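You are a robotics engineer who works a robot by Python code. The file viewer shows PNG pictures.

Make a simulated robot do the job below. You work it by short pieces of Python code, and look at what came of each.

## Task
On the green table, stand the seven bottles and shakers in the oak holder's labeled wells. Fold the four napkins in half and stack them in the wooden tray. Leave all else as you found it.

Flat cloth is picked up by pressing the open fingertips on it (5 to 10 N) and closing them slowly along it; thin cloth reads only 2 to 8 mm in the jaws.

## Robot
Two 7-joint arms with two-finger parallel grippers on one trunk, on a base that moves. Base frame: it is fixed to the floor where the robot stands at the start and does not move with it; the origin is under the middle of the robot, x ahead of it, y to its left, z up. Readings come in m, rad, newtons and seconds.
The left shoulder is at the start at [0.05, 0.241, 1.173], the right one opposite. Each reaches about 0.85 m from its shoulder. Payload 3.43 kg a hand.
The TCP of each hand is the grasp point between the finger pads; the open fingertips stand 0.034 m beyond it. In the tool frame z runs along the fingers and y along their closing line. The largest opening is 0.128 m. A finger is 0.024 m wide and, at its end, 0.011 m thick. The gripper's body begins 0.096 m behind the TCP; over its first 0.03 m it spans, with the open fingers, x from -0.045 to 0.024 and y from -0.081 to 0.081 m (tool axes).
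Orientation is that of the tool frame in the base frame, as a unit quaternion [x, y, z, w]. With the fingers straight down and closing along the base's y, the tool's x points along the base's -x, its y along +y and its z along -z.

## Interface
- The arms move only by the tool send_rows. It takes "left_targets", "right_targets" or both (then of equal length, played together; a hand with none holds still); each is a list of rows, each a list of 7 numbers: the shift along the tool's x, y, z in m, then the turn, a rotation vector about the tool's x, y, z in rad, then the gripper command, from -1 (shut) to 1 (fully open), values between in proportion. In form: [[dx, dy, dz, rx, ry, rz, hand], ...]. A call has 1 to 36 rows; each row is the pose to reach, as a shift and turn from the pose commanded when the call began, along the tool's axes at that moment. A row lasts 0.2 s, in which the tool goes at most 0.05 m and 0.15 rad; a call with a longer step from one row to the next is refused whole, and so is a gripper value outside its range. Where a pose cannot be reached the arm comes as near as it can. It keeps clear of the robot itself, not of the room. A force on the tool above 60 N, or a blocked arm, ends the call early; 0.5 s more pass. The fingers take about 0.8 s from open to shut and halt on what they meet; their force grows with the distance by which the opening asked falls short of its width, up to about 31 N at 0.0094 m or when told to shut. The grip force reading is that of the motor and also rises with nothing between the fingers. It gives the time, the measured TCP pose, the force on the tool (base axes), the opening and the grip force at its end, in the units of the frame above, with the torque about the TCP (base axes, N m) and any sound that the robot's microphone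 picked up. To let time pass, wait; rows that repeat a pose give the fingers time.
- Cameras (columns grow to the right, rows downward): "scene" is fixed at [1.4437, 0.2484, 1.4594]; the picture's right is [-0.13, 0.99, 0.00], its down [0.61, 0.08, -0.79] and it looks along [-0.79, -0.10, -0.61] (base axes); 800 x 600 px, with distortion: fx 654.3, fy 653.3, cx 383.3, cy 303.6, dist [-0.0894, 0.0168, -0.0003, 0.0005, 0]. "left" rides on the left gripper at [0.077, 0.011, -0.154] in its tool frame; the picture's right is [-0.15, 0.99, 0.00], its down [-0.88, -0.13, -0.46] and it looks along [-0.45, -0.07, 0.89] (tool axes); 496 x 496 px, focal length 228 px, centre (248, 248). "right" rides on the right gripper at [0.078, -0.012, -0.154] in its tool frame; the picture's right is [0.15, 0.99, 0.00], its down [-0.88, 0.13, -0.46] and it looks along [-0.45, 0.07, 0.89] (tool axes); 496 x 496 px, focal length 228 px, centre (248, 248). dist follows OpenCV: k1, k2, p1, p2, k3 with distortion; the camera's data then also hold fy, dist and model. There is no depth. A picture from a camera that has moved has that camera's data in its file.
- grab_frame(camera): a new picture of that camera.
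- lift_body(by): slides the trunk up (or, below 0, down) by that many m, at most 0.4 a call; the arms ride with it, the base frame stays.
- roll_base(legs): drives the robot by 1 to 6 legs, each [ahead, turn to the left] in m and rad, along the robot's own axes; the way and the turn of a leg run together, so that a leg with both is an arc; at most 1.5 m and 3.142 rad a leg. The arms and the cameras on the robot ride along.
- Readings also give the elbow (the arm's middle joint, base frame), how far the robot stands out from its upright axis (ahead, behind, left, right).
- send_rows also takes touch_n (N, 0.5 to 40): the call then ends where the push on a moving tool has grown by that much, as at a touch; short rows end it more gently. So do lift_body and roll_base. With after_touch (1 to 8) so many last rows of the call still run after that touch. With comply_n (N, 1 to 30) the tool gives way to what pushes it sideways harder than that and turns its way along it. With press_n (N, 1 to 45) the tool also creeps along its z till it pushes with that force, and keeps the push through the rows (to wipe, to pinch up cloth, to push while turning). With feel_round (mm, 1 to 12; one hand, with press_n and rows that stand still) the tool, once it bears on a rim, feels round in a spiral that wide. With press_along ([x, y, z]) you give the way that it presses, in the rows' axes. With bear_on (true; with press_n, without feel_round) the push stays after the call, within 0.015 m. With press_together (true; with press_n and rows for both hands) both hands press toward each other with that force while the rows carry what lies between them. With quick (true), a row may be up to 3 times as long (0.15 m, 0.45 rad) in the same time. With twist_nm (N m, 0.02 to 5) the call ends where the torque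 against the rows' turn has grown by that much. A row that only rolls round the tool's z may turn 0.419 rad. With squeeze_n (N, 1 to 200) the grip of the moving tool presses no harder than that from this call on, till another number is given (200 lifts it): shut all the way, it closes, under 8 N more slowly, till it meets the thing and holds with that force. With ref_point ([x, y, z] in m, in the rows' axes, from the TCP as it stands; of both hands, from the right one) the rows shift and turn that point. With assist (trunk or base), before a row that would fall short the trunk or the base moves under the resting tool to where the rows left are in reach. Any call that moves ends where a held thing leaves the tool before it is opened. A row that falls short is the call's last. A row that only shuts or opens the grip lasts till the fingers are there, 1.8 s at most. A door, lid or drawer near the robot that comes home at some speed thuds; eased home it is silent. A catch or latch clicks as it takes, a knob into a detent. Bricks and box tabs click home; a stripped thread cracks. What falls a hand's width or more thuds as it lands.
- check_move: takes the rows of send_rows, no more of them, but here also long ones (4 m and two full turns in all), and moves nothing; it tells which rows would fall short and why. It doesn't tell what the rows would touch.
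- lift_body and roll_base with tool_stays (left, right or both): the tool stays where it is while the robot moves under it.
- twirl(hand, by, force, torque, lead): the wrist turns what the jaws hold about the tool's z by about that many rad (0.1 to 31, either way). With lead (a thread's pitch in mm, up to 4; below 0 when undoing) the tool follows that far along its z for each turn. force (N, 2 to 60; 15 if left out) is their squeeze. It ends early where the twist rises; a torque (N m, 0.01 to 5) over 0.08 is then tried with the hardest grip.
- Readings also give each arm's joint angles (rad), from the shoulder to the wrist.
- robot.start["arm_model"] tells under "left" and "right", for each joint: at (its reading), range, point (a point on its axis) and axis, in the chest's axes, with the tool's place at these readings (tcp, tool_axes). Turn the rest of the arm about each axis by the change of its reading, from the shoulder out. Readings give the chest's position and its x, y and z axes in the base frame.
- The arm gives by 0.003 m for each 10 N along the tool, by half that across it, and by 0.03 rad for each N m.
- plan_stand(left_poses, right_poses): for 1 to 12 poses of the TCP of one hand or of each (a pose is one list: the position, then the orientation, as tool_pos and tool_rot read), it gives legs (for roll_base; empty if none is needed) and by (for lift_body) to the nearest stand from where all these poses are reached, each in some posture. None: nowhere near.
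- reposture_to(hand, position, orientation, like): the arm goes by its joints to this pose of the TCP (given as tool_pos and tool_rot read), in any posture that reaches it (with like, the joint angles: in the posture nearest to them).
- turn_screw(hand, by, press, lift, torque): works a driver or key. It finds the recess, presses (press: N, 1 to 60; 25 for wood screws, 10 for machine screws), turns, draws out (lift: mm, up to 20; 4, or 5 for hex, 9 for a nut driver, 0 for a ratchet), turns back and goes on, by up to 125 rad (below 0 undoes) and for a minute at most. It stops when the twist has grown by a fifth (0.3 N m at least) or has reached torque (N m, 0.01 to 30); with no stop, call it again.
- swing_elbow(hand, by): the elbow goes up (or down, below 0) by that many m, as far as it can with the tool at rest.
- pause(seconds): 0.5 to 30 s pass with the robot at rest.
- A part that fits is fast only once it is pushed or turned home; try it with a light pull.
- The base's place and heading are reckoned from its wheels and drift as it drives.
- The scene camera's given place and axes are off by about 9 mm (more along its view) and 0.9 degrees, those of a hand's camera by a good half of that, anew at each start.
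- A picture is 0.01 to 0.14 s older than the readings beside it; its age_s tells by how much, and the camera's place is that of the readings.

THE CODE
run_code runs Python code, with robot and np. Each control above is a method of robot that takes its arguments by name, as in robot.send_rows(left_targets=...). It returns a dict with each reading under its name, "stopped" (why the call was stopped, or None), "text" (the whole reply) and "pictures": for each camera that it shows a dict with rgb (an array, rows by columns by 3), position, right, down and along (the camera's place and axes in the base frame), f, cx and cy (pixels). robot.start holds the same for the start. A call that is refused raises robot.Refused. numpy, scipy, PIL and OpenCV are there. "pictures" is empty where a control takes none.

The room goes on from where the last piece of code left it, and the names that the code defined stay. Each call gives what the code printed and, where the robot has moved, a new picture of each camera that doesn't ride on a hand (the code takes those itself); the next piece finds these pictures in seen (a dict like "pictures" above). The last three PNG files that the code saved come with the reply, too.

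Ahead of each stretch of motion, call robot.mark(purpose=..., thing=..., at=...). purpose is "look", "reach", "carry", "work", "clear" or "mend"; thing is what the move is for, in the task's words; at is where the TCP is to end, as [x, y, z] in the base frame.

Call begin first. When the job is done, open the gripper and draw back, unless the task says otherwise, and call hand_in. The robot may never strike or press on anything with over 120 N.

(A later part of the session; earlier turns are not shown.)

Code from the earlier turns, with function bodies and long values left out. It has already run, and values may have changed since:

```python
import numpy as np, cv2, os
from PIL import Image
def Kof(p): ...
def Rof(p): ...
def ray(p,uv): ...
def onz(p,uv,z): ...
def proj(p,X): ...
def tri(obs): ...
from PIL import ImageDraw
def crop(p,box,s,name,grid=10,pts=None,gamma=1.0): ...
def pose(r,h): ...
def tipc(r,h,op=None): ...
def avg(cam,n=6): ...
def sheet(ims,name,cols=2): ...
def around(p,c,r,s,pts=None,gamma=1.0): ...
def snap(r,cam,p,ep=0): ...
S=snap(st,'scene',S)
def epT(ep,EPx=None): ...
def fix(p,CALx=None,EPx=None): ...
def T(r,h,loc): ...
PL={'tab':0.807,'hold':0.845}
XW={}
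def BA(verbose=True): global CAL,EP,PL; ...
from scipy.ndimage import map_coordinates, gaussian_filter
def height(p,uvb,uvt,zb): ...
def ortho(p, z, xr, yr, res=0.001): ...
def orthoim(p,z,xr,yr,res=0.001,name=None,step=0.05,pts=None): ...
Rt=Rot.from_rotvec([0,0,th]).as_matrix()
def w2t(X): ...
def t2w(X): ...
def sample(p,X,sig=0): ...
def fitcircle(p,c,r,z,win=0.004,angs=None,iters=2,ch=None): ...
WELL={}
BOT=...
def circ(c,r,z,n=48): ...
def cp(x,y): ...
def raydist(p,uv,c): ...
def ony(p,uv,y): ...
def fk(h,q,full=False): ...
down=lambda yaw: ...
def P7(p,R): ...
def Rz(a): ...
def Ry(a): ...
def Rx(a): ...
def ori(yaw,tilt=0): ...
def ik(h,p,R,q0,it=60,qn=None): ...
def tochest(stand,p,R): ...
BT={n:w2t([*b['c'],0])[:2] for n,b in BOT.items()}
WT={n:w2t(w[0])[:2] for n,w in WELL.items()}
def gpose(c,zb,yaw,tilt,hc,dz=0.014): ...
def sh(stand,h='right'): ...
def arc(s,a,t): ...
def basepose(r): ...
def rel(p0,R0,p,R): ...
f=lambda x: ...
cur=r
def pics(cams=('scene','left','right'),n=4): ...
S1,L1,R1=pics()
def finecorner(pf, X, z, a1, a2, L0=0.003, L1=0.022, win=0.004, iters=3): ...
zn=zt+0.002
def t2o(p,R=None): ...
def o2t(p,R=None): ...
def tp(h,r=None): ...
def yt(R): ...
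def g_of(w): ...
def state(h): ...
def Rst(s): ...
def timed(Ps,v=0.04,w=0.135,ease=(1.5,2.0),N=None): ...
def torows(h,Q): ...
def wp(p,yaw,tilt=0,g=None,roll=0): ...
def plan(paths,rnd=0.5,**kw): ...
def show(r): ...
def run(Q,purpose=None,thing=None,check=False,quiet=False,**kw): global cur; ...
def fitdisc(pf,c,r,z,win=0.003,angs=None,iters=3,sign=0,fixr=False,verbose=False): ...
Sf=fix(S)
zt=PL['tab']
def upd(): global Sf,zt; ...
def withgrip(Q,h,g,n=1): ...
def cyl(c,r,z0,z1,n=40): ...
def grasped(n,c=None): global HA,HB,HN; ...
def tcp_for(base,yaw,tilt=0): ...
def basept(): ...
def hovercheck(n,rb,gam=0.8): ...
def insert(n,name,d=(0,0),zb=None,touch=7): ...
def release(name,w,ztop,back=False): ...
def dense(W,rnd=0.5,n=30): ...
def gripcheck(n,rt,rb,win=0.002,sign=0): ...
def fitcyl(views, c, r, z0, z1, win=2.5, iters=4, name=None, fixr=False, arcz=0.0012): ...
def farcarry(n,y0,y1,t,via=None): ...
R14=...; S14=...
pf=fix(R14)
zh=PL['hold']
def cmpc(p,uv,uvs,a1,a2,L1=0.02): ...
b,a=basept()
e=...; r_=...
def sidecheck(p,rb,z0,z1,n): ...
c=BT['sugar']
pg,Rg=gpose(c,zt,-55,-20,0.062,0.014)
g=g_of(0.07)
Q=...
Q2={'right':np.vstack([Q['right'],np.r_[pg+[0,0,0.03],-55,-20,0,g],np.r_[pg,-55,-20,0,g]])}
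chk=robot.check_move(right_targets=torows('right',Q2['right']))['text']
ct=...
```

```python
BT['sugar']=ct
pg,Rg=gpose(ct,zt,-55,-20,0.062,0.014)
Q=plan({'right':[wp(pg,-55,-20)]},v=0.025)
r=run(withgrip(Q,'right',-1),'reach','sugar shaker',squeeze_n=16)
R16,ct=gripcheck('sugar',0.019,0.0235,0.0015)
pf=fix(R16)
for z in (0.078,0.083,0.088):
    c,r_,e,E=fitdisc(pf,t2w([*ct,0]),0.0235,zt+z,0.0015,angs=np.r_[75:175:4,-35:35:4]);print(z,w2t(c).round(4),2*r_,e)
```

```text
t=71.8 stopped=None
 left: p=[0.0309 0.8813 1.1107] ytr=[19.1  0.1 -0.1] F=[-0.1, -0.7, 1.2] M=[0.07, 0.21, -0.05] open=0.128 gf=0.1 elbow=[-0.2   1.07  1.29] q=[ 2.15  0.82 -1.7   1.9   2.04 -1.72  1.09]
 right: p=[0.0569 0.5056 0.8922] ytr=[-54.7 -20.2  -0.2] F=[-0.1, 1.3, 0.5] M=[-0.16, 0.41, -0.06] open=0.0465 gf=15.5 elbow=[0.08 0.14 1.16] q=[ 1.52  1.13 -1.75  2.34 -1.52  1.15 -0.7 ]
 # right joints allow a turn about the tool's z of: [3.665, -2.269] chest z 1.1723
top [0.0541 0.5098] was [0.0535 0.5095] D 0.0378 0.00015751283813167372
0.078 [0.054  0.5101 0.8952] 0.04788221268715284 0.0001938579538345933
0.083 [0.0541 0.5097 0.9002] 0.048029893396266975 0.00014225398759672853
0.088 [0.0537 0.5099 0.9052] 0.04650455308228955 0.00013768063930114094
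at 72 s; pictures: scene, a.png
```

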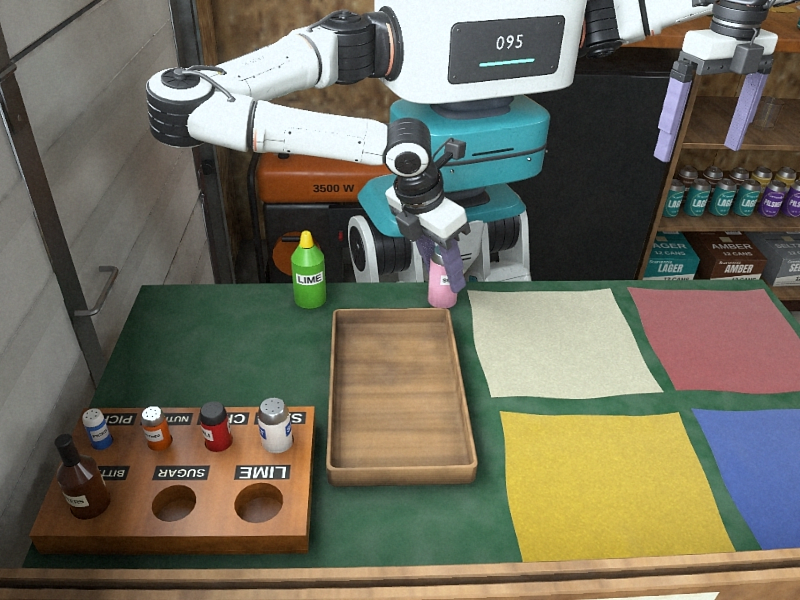

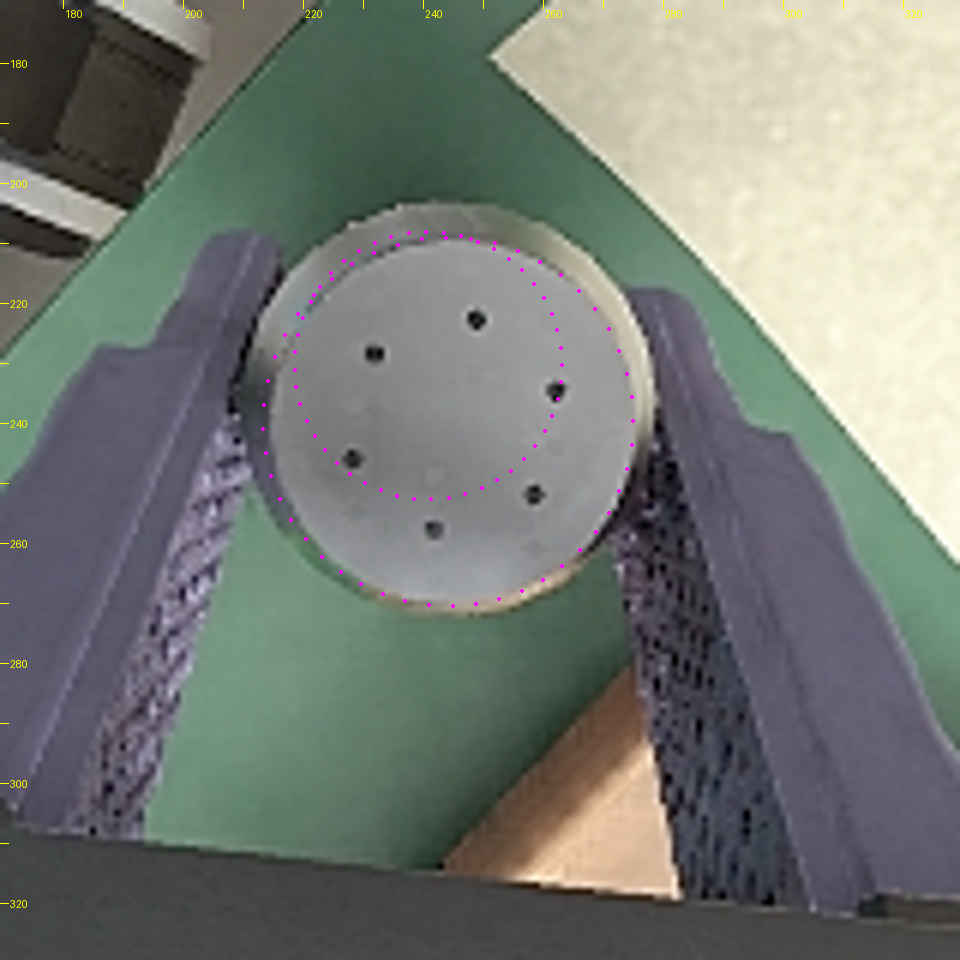

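```python
grasped('sugar',ct);WT['sugar']=w2t(XW['w_sugar'])[:2]+[0.0003,0.0003]
def farcarry(n,y0,y1,t):
    b0=BT[n];b1=WT[n]
    W=[wp(tcp_for([*(b0+0.04*(b1-b0)),0.935],y0+0.1*(y1-y0),t),y0+0.1*(y1-y0),t),wp(tcp_for([*b1,0.945],y1,t),y1,t),wp(tcp_for([*b1,zh+0.008],y1,t),y1,t)]
    return plan({'right':W},rnd=[(0.6,0.3),(0.10,0.5)],v=0.04,w=0.14,ease=(1.5,3))
Q=farcarry('sugar',-55,-188,-20)
print(np.array([s[:3]+Rst(s)@HB for s in Q['right']]).round(3))
chk=robot.check_move(right_targets=torows('right',Q['right']))['text'];print(chk)
def topview(p,n,hh,rt):
    pf=fix(p);pp=[]
    for k in WELL: pp+=list(proj(pf,circ(XW['w_'+k],WELL[k][1],PL['hold'],24)))
    b,a=basept();pp+=list(proj(pf,circ(t2w(b+a*hh),rt,b[2]+hh,24)))
    crop(p,(80,110,420,340),4.5,'b.png',pts=pp,gamma=0.8)
if 'every row' in chk:
    r=run(Q,'carry','sugar shaker')
    S17,R17=hovercheck('sugar',0.0235,0.7);topview(R17,'sugar',BOT['sugar']['h'],0.019)
    print(sidecheck(S17,0.0235,0.006,0.03,'sugar'))
    b,a=basept();m=b+a*BOT['sugar']['h'];c,r_,e,E=fitdisc(fix(R17),t2w(m),0.019,m[2],0.0015);print('top seen-model',(w2t(c)-m).round(4),2*r_,e)
```

```text
base in tool [-0.0212  0.0002  0.0721] axis [ 0.3458 -0.0026 -0.9383]
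[[0.056 0.508 0.83 ]
 [0.061 0.504 0.865]
 [0.074 0.493 0.898]
 [0.095 0.476 0.917]
 [0.119 0.457 0.927]
 [0.143 0.437 0.933]
 [0.168 0.417 0.937]
 [0.194 0.396 0.938]
 [0.22  0.375 0.939]
 [0.245 0.354 0.939]
 [0.271 0.333 0.94 ]
 [0.297 0.312 0.941]
 [0.322 0.29  0.941]
 [0.348 0.269 0.942]
 [0.373 0.247 0.943]
 [0.399 0.226 0.943]
 [0.424 0.205 0.944]
 [0.449 0.183 0.942]
 [0.469 0.166 0.918]
 [0.471 0.165 0.887]
 [0.471 0.165 0.868]
 [0.471 0.165 0.862]]
every row is in reach
t=77.3 stopped=None
 left: p=[0.0312 0.8813 1.1106] ytr=[19.1  0.1 -0.1] F=[0.1, -0.6, 1.6] M=[-0.08, 0.03, 0.05] open=0.128 gf=0.1 elbow=[-0.2   1.07  1.29] q=[ 2.14  0.82 -1.7   1.91  2.04 -1.72  1.09]
 right: p=[0.4649 0.1642 0.9398] ytr=[-188.1  -20.4    0.3] F=[0.1, 0.6, -0.9] M=[-0.1, -0.06, -0.08] open=0.0465 gf=15.5 elbow=[0.08 0.15 1.18] q=[ 1.59  1.11 -1.66  0.95 -1.64  1.18  0.33]
 # right joints allow a turn about the tool's z of: [2.618, -3.316] chest z 1.1736
base [0.47   0.1629 0.8648] axis [-0.0018  0.0076  1.    ] well [0.471  0.1647]
 side -1 dir [ 0.48 -0.88  0.  ] [ 0.9  0.3  0.3  0.5 -0.1 -0.   0.1]
 side 1 dir [-0.39  0.92  0.  ] [ 0.1 -1.4  1.7 -1.1 -0.4  0.2  0.8]
-9.999999999999983e-05
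top seen-model [ 0.0003 -0.0002  0.    ] 0.0376926731964875 9.607134181502212e-05
at 77 s; pictures: scene, a.png, b.png
```

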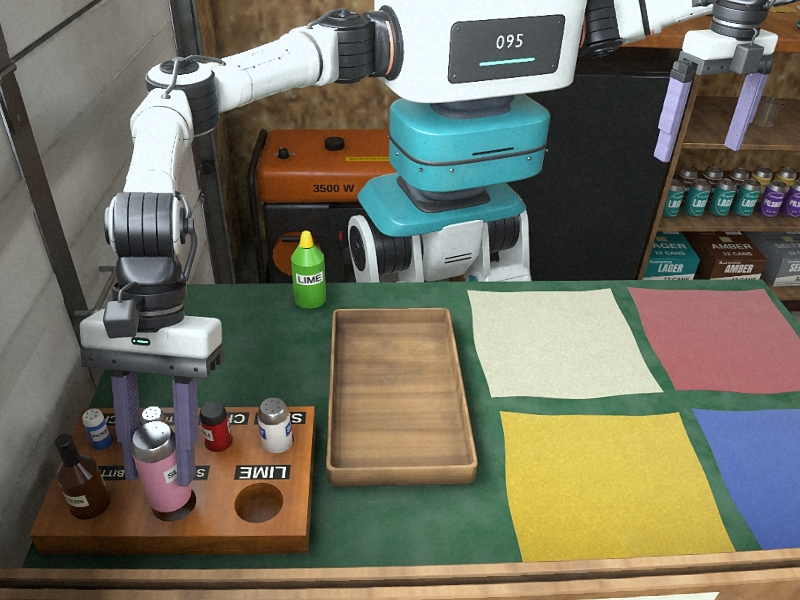

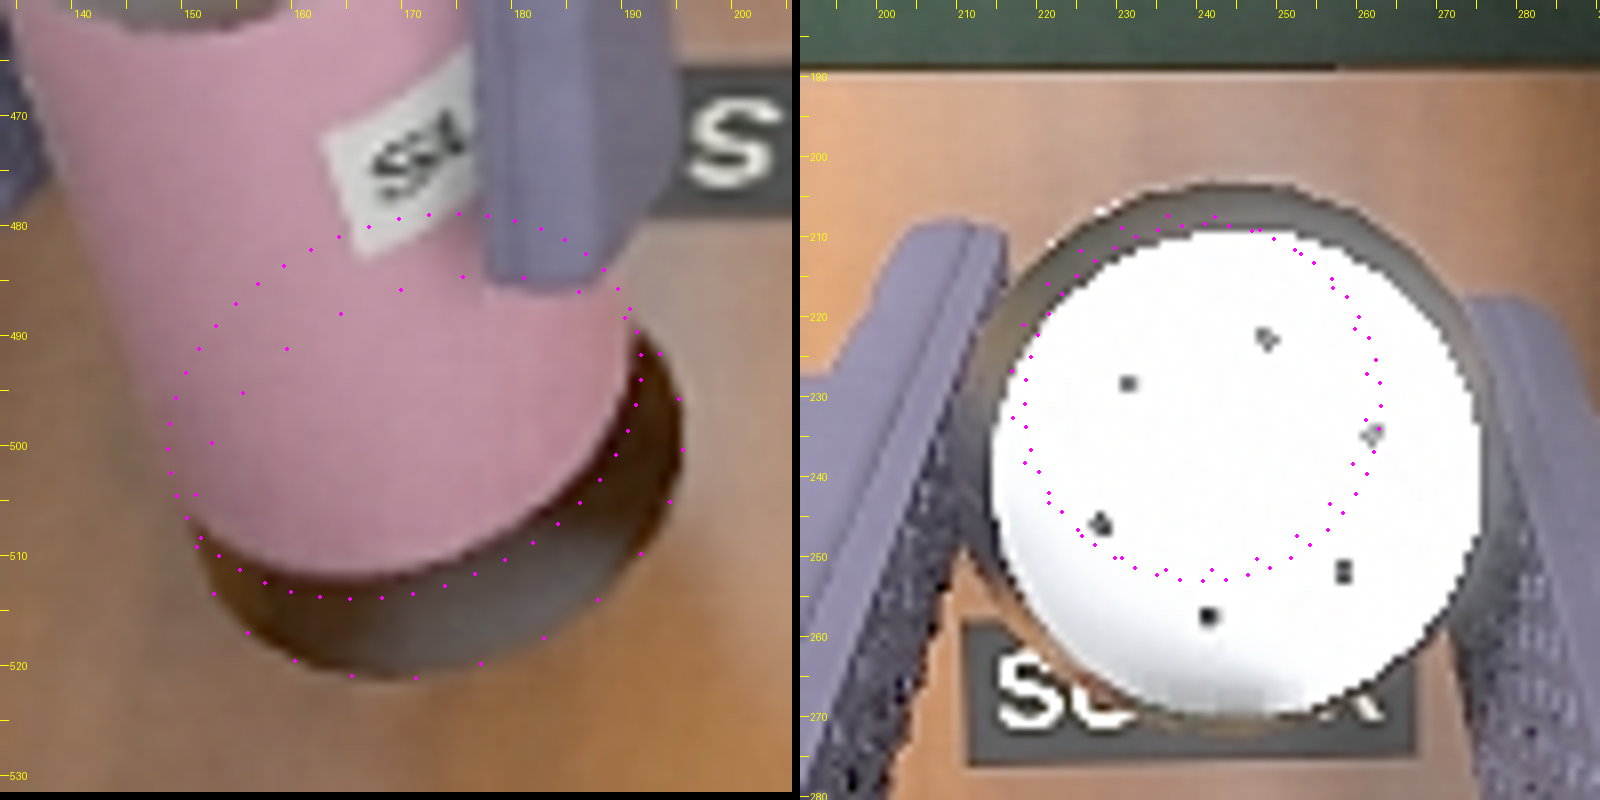

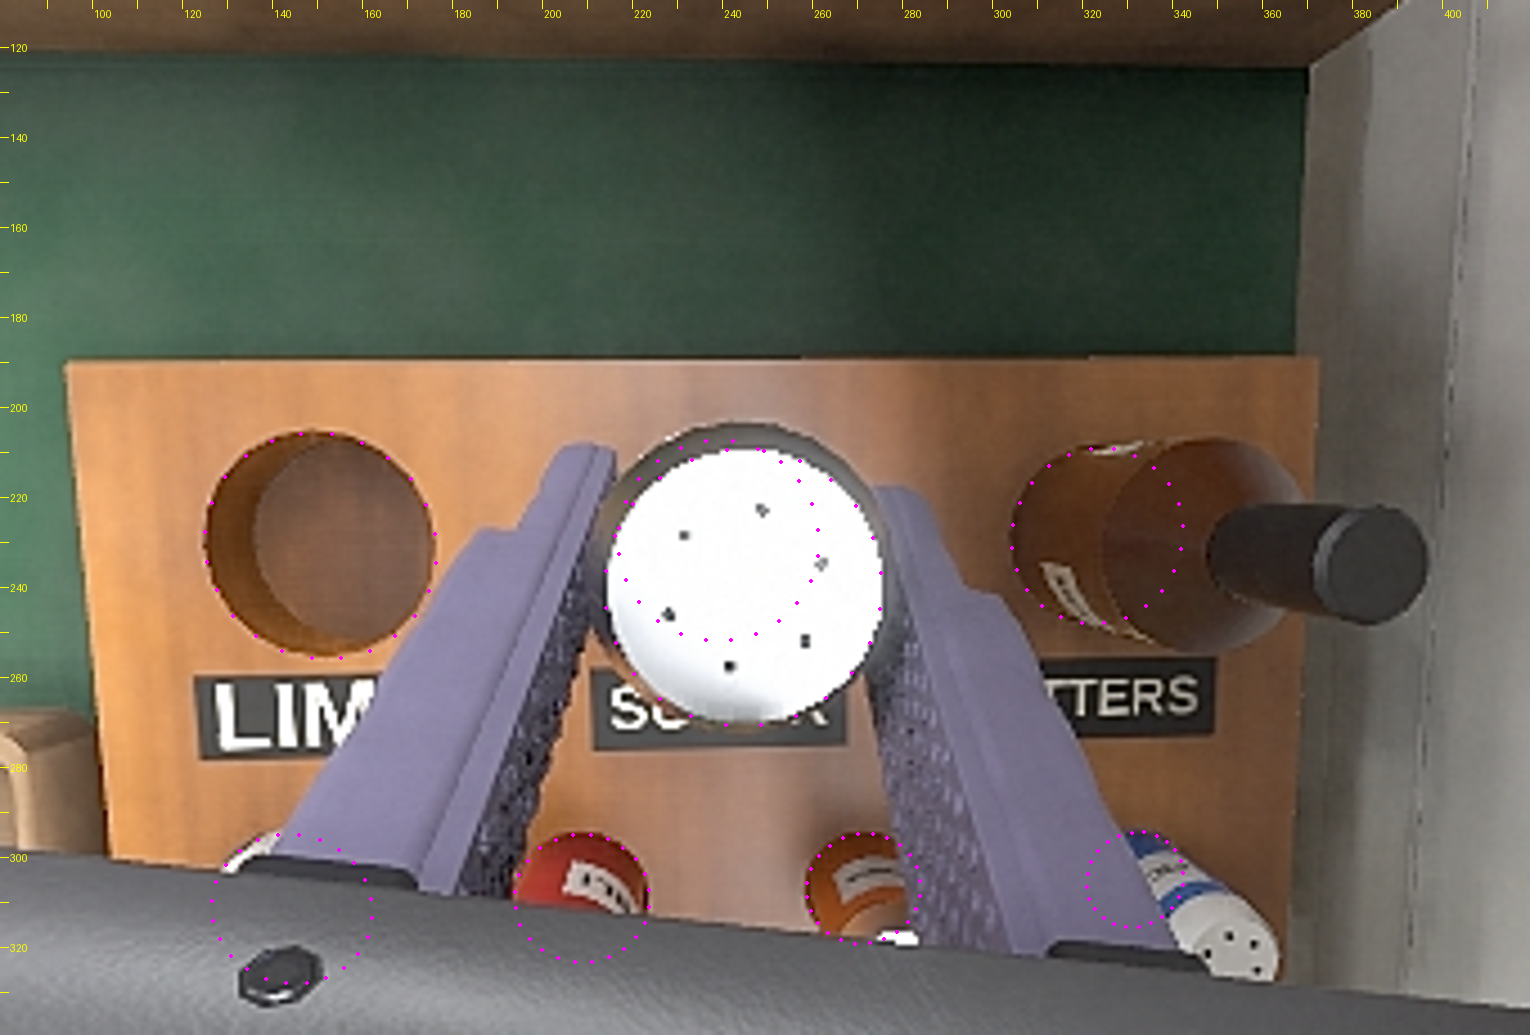

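```python
c,r_,e,E=fitdisc(fix(R17),XW['w_lime'],0.027,zh,0.003,angs=np.r_[-90:200:4],sign=1);dl=(w2t(c)-w2t(XW['w_lime']))[:2];print(dl,2*r_,e)
b,a=basept();d=w2t(XW['w_sugar'])[:2]+np.clip(dl,-0.0008,0.0008)*0.7-(b[:2]+[0.0002,-0.0002]);print(d)
r=insert('sugar','sugar shaker',d)
```

```text
[0.00056718 0.00017208] 0.05381967988663987 0.00011954145264418334
[0.00091158 0.00184079]
t=80.1 stopped=None
 left: p=[0.0308 0.8814 1.1107] ytr=[19.1  0.1 -0.1] F=[0.0, -0.6, 1.6] M=[-0.06, 0.03, 0.07] open=0.128 gf=0.1 elbow=[-0.2   1.07  1.29] q=[ 2.14  0.82 -1.7   1.91  2.04 -1.72  1.09]
 right: p=[0.4648 0.1661 0.9001] ytr=[-1.882e+02 -2.040e+01  1.000e-01] F=[1.6, 0.5, 2.2] M=[-0.03, 0.08, 0.1] open=0.0465 gf=15.8 elbow=[0.09 0.15 1.16] q=[ 1.5   1.1  -1.66  0.93 -1.62  1.09  0.34]
 # right joints allow a turn about the tool's z of: [2.618, -3.316] chest z 1.1736
base [0.47   0.165  0.8251] depth 0.0289
at 80 s; pictures: scene
```

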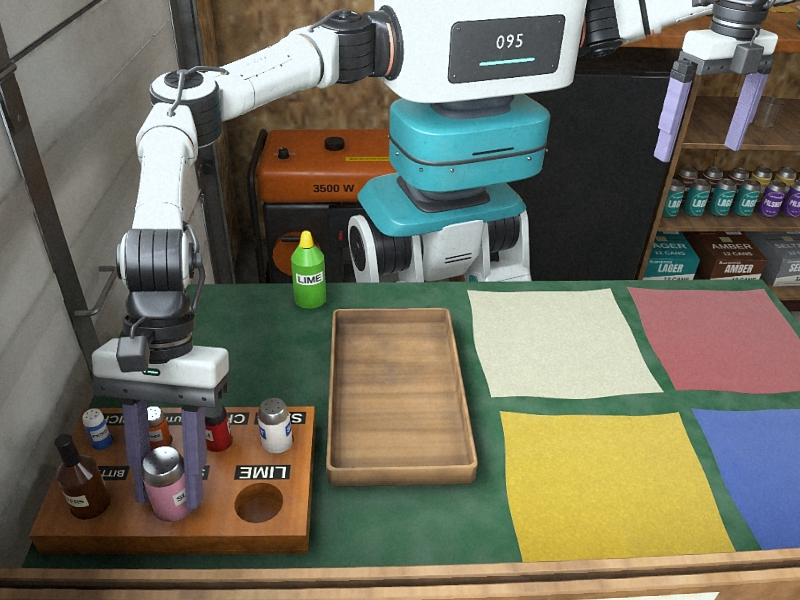

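```python
release('sugar shaker',0.07,0.972,back=True)
c=BT['lime'];pg,Rg=gpose(c,zt,-73,-20,0.062,0.014);print(pg);g=g_of(0.076)
Q=plan({'right':[wp([0.39,0.18,1.0],-173,-20,g),wp([*pg[:2],1.012],-73,-20),wp([*pg[:2],0.955],-73,-20)]},rnd=[0.5,(0.12,0.45)],v=0.04,w=0.14)
Q2={'right':np.vstack([Q['right'],np.r_[pg+[0,0,0.03],-73,-20,0,g],np.r_[pg,-73,-20,0,g]])}
print(Q['right'][-6:,:5].round(3),len(Q['right']))
chk=robot.check_move(right_targets=torows('right',Q2['right']))['text'];print(chk)
if 'every row' in chk:
    r=run(Q,'reach','lime bottle')
    R18=pics(('right',))[0];pf=fix(R18);pp=[]
    for z in (0.075,0.08,0.085):
        c,r_,e,E=fitdisc(pf,t2w([*BT['lime'],0]),0.026,zt+z,0.003);print(z,w2t(c).round(4),2*r_,e)
    pp=list(proj(pf,circ(c,r_,c[2])))+[proj(pf,[c[0],c[1],zt+0.13])]
    crop(R18,(170,170,330,330),6,'a.png',pts=pp,gamma=0.8)
```

```text
[0.04839996 0.28712094 0.89236725]
[[ 1.2400e-01  2.6300e-01  1.0090e+00 -9.5136e+01 -2.0000e+01]
 [ 9.8000e-02  2.7200e-01  1.0100e+00 -8.7550e+01 -2.0000e+01]
 [ 7.2000e-02  2.8000e-01  1.0100e+00 -7.9964e+01 -2.0000e+01]
 [ 4.9000e-02  2.8700e-01  9.9200e-01 -7.3159e+01 -2.0000e+01]
 [ 4.8000e-02  2.8700e-01  9.6400e-01 -7.3000e+01 -2.0000e+01]
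 [ 4.8000e-02  2.8700e-01  9.5500e-01 -7.3000e+01 -2.0000e+01]] 18
every row is in reach
t=86.1 stopped=None
 left: p=[0.0309 0.8814 1.1108] ytr=[19.1  0.1 -0.1] F=[-0.3, -0.9, 0.9] M=[0.13, 0.03, 0.28] open=0.128 gf=0.0 elbow=[-0.2   1.07  1.29] q=[ 2.15  0.82 -1.7   1.9   2.04 -1.72  1.09]
 right: p=[0.0471 0.2873 0.9539] ytr=[-73.  -19.9  -0. ] F=[1.2, 0.6, 1.1] M=[-0.21, 0.15, -0.17] open=0.0744 gf=0.0 elbow=[-0.18  0.04  1.14] q=[ 1.78  2.06 -1.7   2.39 -1.27  1.56 -1.2 ]
 # right joints allow a turn about the tool's z of: [4.189, -1.745] chest z 1.1723
0.075 [0.0495 0.2925 0.8922] 0.05451237276899553 0.00011483718783661737
0.08 [0.0492 0.2927 0.8972] 0.053311216356474456 0.00011026481294366258
0.085 [0.0488 0.293  0.9022] 0.05211005047941668 0.000106729541314474
at 86 s; pictures: scene, a.png
```

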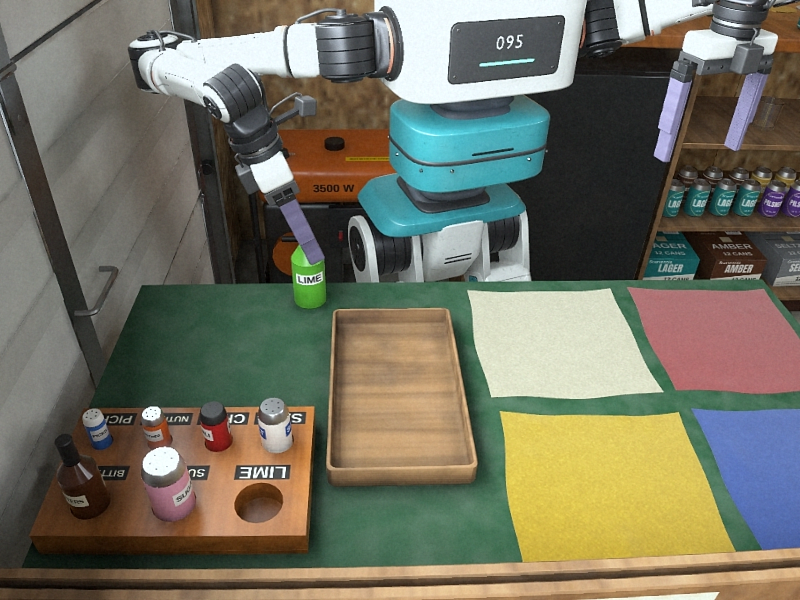

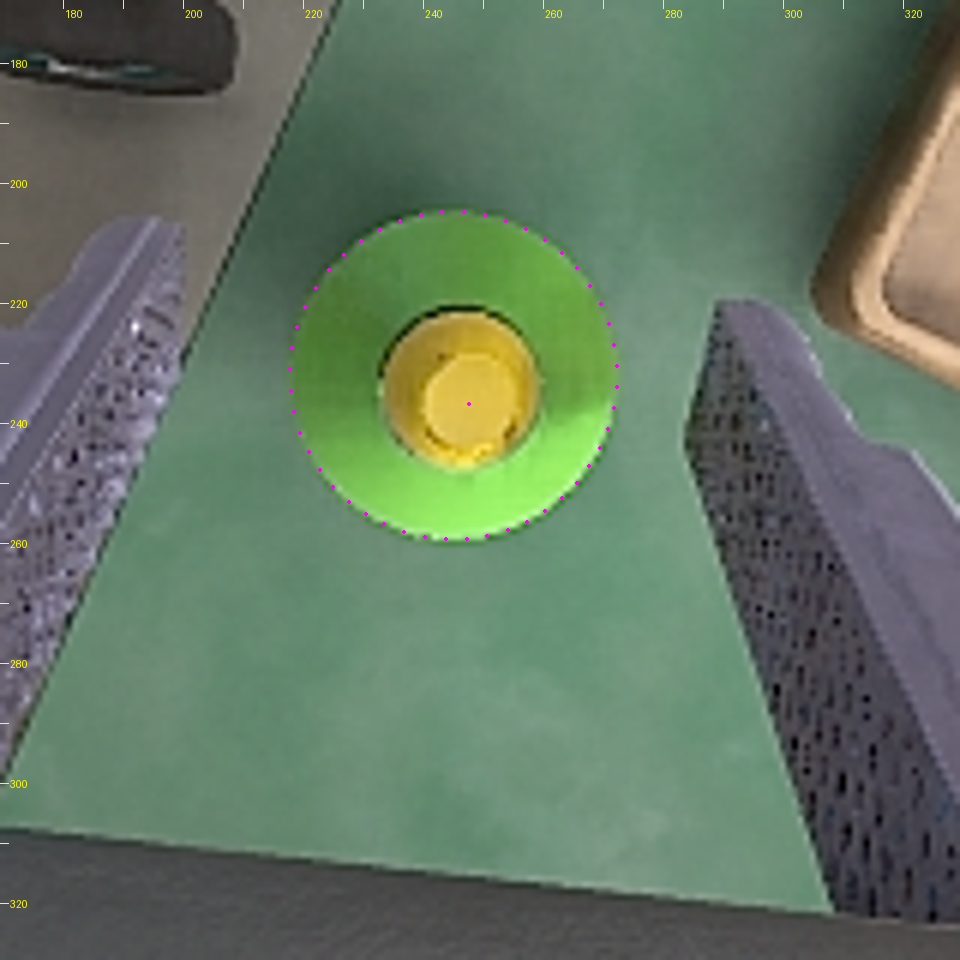

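```python
BT['lime']=np.array([0.0488,0.2930])
pg,Rg=gpose(BT['lime'],zt,-73,-20,0.062,0.014)
Q=plan({'right':[wp(pg,-73,-20)]},v=0.025)
r=run(withgrip(Q,'right',-1),'reach','lime bottle',squeeze_n=11)
R19=pics(('right',))[0];pf=fix(R19)
for z in (0.083,0.085,0.087):
    c,r_,e,E=fitdisc(pf,t2w([*BT['lime'],0]),0.026,zt+z,0.002,angs=np.r_[55:160:4,-125:-20:4]);print(z,w2t(c).round(4),2*r_,e)
    if z==0.085: ct=w2t(c)[:2];pp=list(proj(pf,circ(c,r_,c[2])))+[proj(pf,[c[0],c[1],zt+0.13])]
crop(R19,(170,170,330,330),6,'a.png',pts=pp,gamma=0.8)
```

```text
t=89.6 stopped=None
 left: p=[0.031  0.8813 1.1107] ytr=[19.1  0.1 -0.1] F=[-0.4, -0.8, 1.1] M=[0.12, -0.01, 0.25] open=0.128 gf=0.1 elbow=[-0.2   1.07  1.29] q=[ 2.14  0.82 -1.7   1.91  2.03 -1.71  1.09]
 right: p=[0.0511 0.2881 0.8924] ytr=[-73.1 -19.8  -0.2] F=[0.7, 2.8, -0.4] M=[-0.54, 0.27, 0.14] open=0.0505 gf=9.1 elbow=[-0.17  0.04  1.15] q=[ 1.73  2.04 -1.92  2.35 -1.44  1.36 -1.26]
 # right joints allow a turn about the tool's z of: [4.189, -1.745] chest z 1.1743
0.083 [0.0497 0.2931 0.9002] 0.05266935166330747 9.151247670560574e-05
0.085 [0.0496 0.2932 0.9022] 0.05200068908466356 9.075392908748994e-05
0.087 [0.0494 0.2934 0.9042] 0.05133204565854323 8.958640281241104e-05
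at 90 s; pictures: scene, a.png
```

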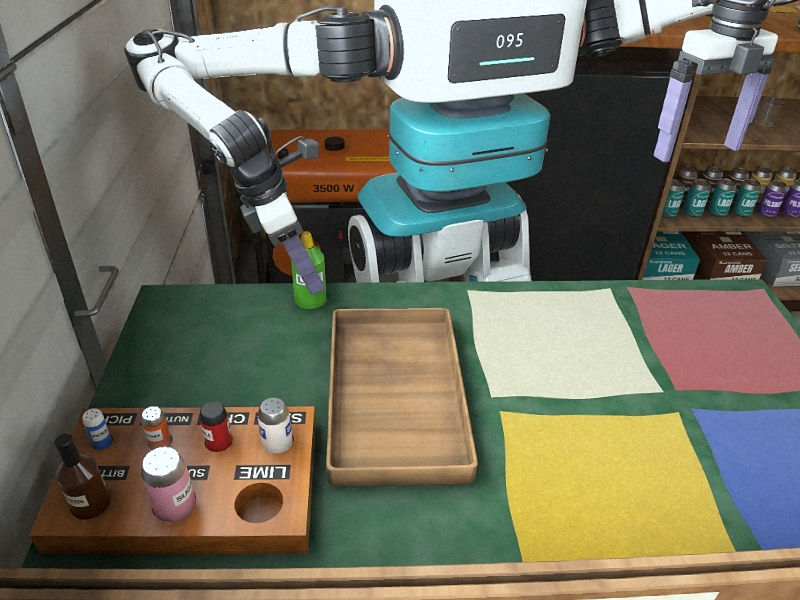

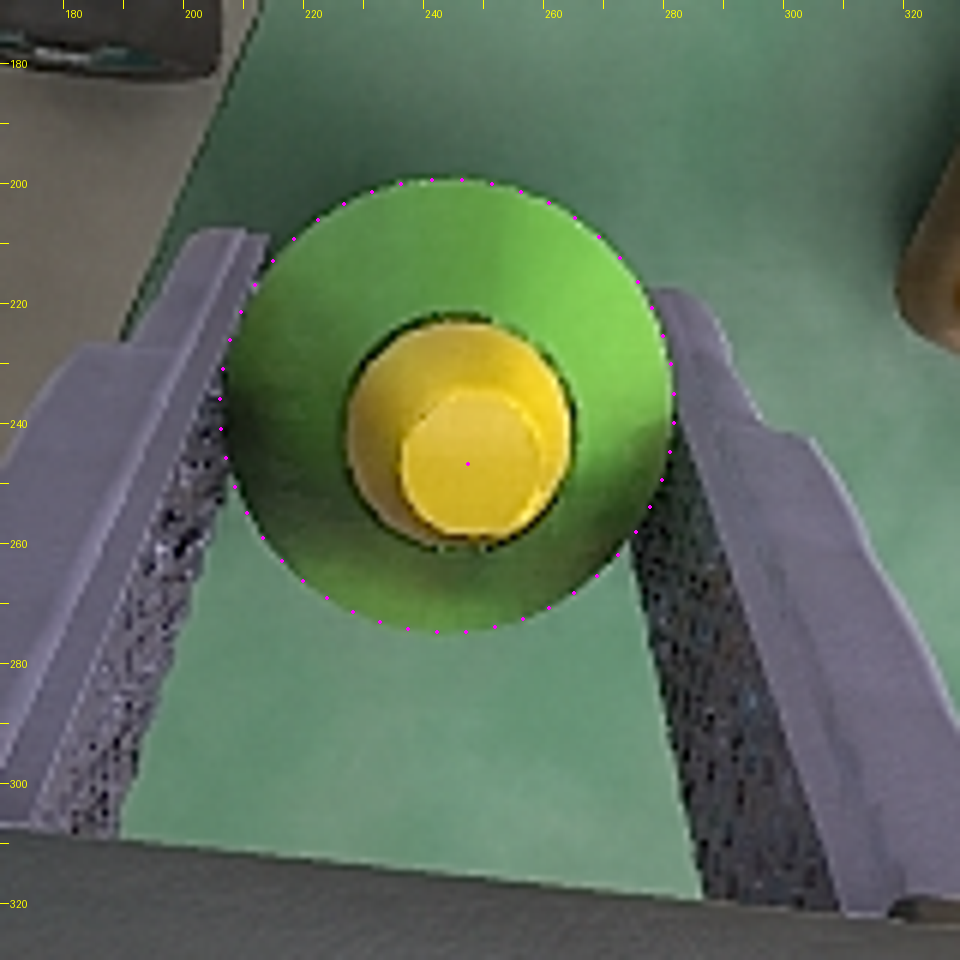

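```python
grasped('lime',ct);WT['lime']=w2t(XW['w_lime'])[:2]+[0.0004,0.0002]
Q=farcarry('lime',-73,-170,-20)
print(np.array([s[:3]+Rst(s)@HB for s in Q['right']]).round(3)[[0,1,2,3,-7,-6,-5,-4,-3,-2,-1]])
chk=robot.check_move(right_targets=torows('right',Q['right']))['text'];print(chk)
if 'every row' in chk:
    r=run(Q,'carry','lime bottle')
    S20,R20=hovercheck('lime',0.026,0.7);topview(R20,'lime',0.085,0.026)
    print(sidecheck(S20,0.026,0.006,0.03,'lime'))
    b,a=basept();m=b+a*0.085;c,r_,e,E=fitdisc(fix(R20),t2w(m),0.026,m[2],0.002,angs=np.r_[-40:60:4,140:240:4]);print('shoulder seen-model',(w2t(c)-m).round(4),2*r_,e)
```

```text
base in tool [-0.0205  0.0002  0.0725] axis [ 0.3388 -0.0028 -0.9408]
[[0.051 0.293 0.83 ]
 [0.056 0.293 0.865]
 [0.071 0.292 0.899]
 [0.1   0.29  0.921]
 [0.376 0.268 0.943]
 [0.411 0.265 0.944]
 [0.445 0.262 0.943]
 [0.47  0.26  0.917]
 [0.471 0.26  0.886]
 [0.471 0.26  0.868]
 [0.471 0.26  0.862]]
every row is in reach
t=94.3 stopped=None
 left: p=[0.0312 0.8813 1.1106] ytr=[19.1  0.1 -0.1] F=[-0.4, -0.7, 1.2] M=[0.13, -0.03, 0.0] open=0.128 gf=0.0 elbow=[-0.2   1.07  1.29] q=[ 2.14  0.82 -1.7   1.91  2.04 -1.71  1.09]
 right: p=[0.4652 0.2599 0.9392] ytr=[-169.7  -20.3   -0.2] F=[1.4, 0.5, -1.1] M=[-0.08, 0.16, -0.01] open=0.0505 gf=9.3 elbow=[0.1  0.16 1.17] q=[ 1.57  1.05 -1.62  1.07 -1.6   1.18  0.18]
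 # right joints allow a turn about the tool's z of: [2.793, -3.142] chest z 1.1739
base [0.4711 0.261  0.8641] axis [-0.0092 -0.0019  1.    ] well [0.4709 0.2596]
 side -1 dir [ 0.31 -0.95  0.  ] [0.3 0.6 0.4 0.6 1.  0.6 1. ]
 side 1 dir [-0.2   0.98  0.  ] [-2.3 -2.1 -2.5 -2.3 -1.9 -1.7 -2.1]
-0.0013499999999999977
shoulder seen-model [-0.0004 -0.0001  0.    ] 0.05237797115201391 0.00018464522416470133
at 94 s; pictures: scene, a.png, b.png
```

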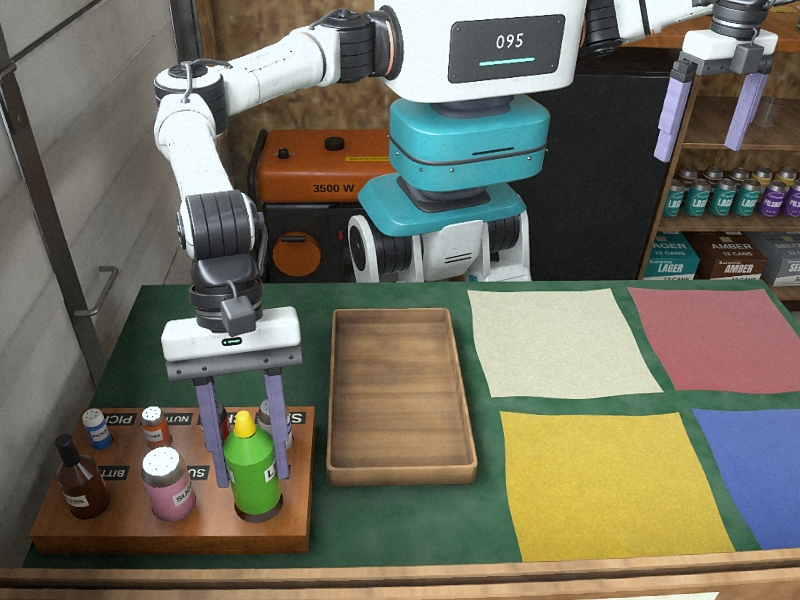

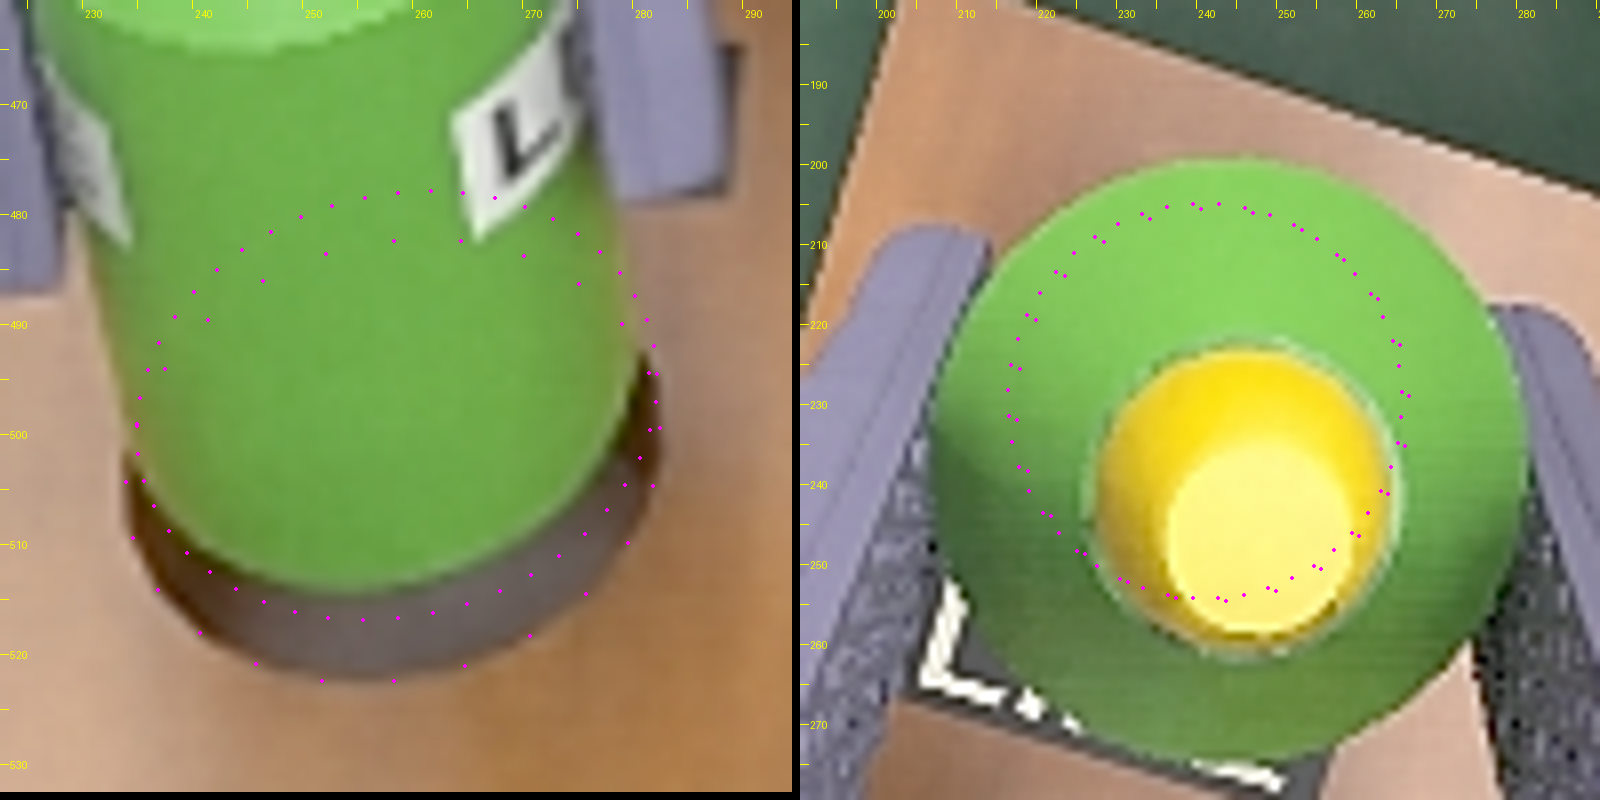

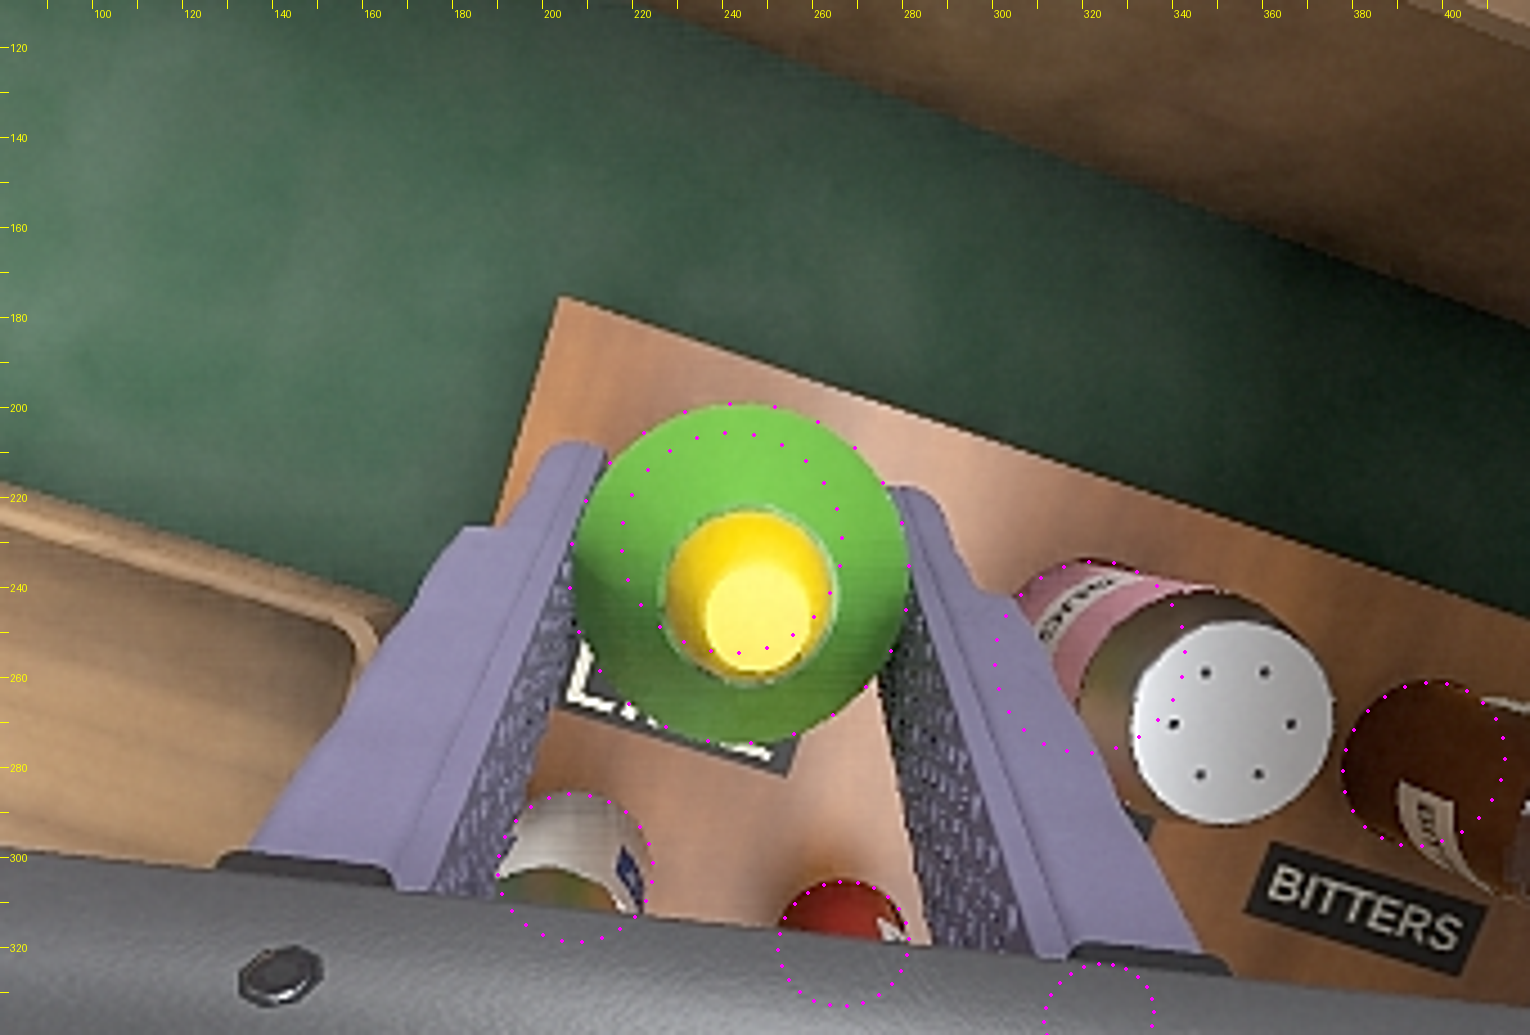

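```python
A,B=cmpc(R20,(203.7,175),(305.3,534.7),180,-90)
b,a=basept();dh=(w2t(XW['w_lime'])+w2t(A)-w2t(B))[:2]-(b[:2]+[-0.0004,-0.0001]);ds=w2t(XW['w_lime'])[1]-(b[1]-0.00135);print(dh,ds)
d=np.array([np.clip(dh[0],-.001,.001),np.clip((dh[1]+ds)/2,-.0012,.0005)]);print(d)
r=insert('lime','lime bottle',d,touch=6)
```

```text
corner hand [0.5138 0.3157 0.854 ] scene [0.5137 0.3146 0.854 ] diff [0.0001 0.0011 0.    ]
[-0.00017963 -0.00035062] -0.00024557933629165696
[-0.00017963 -0.0002981 ]
t=96.3 stopped=None
 left: p=[0.0311 0.8813 1.1106] ytr=[19.1  0.1 -0.1] F=[-0.4, -0.9, 1.2] M=[0.12, -0.05, 0.0] open=0.128 gf=0.0 elbow=[-0.2   1.07  1.29] q=[ 2.14  0.82 -1.7   1.91  2.03 -1.71  1.09]
 right: p=[0.4656 0.2591 0.9003] ytr=[-169.7  -20.2   -0.2] F=[0.1, 1.3, -1.0] M=[-0.04, 0.04, -0.03] open=0.0505 gf=8.9 elbow=[0.1  0.17 1.16] q=[ 1.52  1.04 -1.67  1.05 -1.58  1.08  0.17]
 # right joints allow a turn about the tool's z of: [2.793, -3.142] chest z 1.1743
base [0.4713 0.2602 0.8252] depth 0.0288
at 96 s; pictures: scene
```

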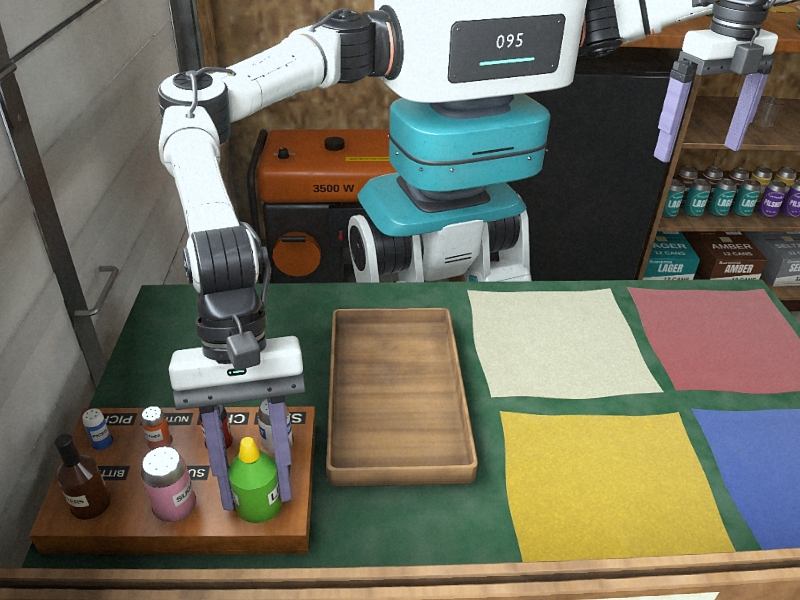

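```python
release('lime bottle',0.074,0.995,back=True);show(cur)
NAP={}
for n in('cream','red','yellow','blue'):
    NAP[n]={k:w2t(XW[n+'_'+k])[:2] for k in('nr','nl','fr','fl') if n+'_'+k in XW};print(n,{k:v.round(3).tolist() for k,v in NAP[n].items()})
def orthoT(p,z,ur,vr,res=0.001):
    us=np.arange(ur[1],ur[0],-res);vs=np.arange(vr[1],vr[0],-res);U,V=np.meshgrid(us,vs,indexing='ij')
    Pw=t2w(np.c_[U.ravel(),V.ravel(),np.full(U.size,z)]);uv=proj(p,Pw).astype(np.float32)
    Xc=(Pw-p['position'])@Rof(p)
    uv[(Xc[:,2]<0.02)|(np.hypot(Xc[:,0],Xc[:,1])>Xc[:,2]*(0.9 if 'dist' in p else 5))]=-100
    return cv2.remap(p['rgb'],uv[:,0].reshape(U.shape),uv[:,1].reshape(U.shape),cv2.INTER_CUBIC)
def top(p,z,ur,vr,res=0.001,name=None,step=0.05,pts=None):
    im=Image.fromarray(orthoT(fix(p),z,ur,vr,res));d=ImageDraw.Draw(im)
    for x in np.arange(np.ceil(ur[0]/step)*step,ur[1],step):
        r_=(ur[1]-x)/res; d.text((2,r_-5),f'{x:.2f}',fill=(255,255,0))
        for y in np.arange(np.ceil(vr[0]/step)*step,vr[1],step):
            c=(vr[1]-y)/res; d.line([(c-3,r_),(c+3,r_)],fill=(0,255,255)); d.line([(c,r_-3),(c,r_+3)],fill=(0,255,255))
    for y in np.arange(np.ceil(vr[0]/step)*step,vr[1],step): d.text(((vr[1]-y)/res-10,2),f'{y:.2f}',fill=(255,255,0))
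    if pts is not None:
        for q in pts:
            r_=(ur[1]-q[0])/res;c=(vr[1]-q[1])/res; d.ellipse([c-2,r_-2,c+2,r_+2],fill=(255,0,255))
    if name: im.save(name)
    return im
top(R1,zn,(-0.02,0.66),(0.28,1.14),0.0007,'a.png')
sheet([top(S,zt+0.034,(0.08,0.48),(0.29,0.57),0.0005),top(R1,zt+0.034,(0.08,0.48),(0.29,0.57),0.0005)],'b.png')
```

```text
t=98.9 stopped=None
 left: p=[0.031  0.8813 1.1107] ytr=[19.1  0.1 -0.1] F=[-0.3, -0.8, 1.1] M=[0.12, -0.05, 0.0] open=0.128 gf=0.0 elbow=[-0.2   1.07  1.29] q=[ 2.14  0.82 -1.7   1.91  2.03 -1.71  1.09]
 right: p=[0.4306 0.2533 0.9934] ytr=[-169.7  -20.2   -0.2] F=[1.3, 1.1, -0.7] M=[0.02, -0.01, -0.12] open=0.0744 gf=0.1 elbow=[0.07 0.13 1.19] q=[ 1.7   1.18 -1.62  1.27 -1.63  1.31  0.25]
 # right joints allow a turn about the tool's z of: [2.618, -3.142] chest z 1.1743
cream {'nr': [0.026, 0.554], 'nl': [0.023, 0.804], 'fr': [0.278, 0.555], 'fl': [0.275, 0.805]}
red {'nr': [0.02, 0.835], 'nl': [0.027, 1.085], 'fr': [0.272, 0.824], 'fl': [0.281, 1.075]}
yellow {'nr': [0.304, 0.562], 'nl': [0.314, 0.812], 'fr': [0.556, 0.549], 'fl': [0.566, 0.796]}
blue {'nr': [0.309, 0.831], 'nl': [0.308, 1.079], 'fr': [0.561, 0.828]}
at 99 s; pictures: scene, a.png, b.png
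```

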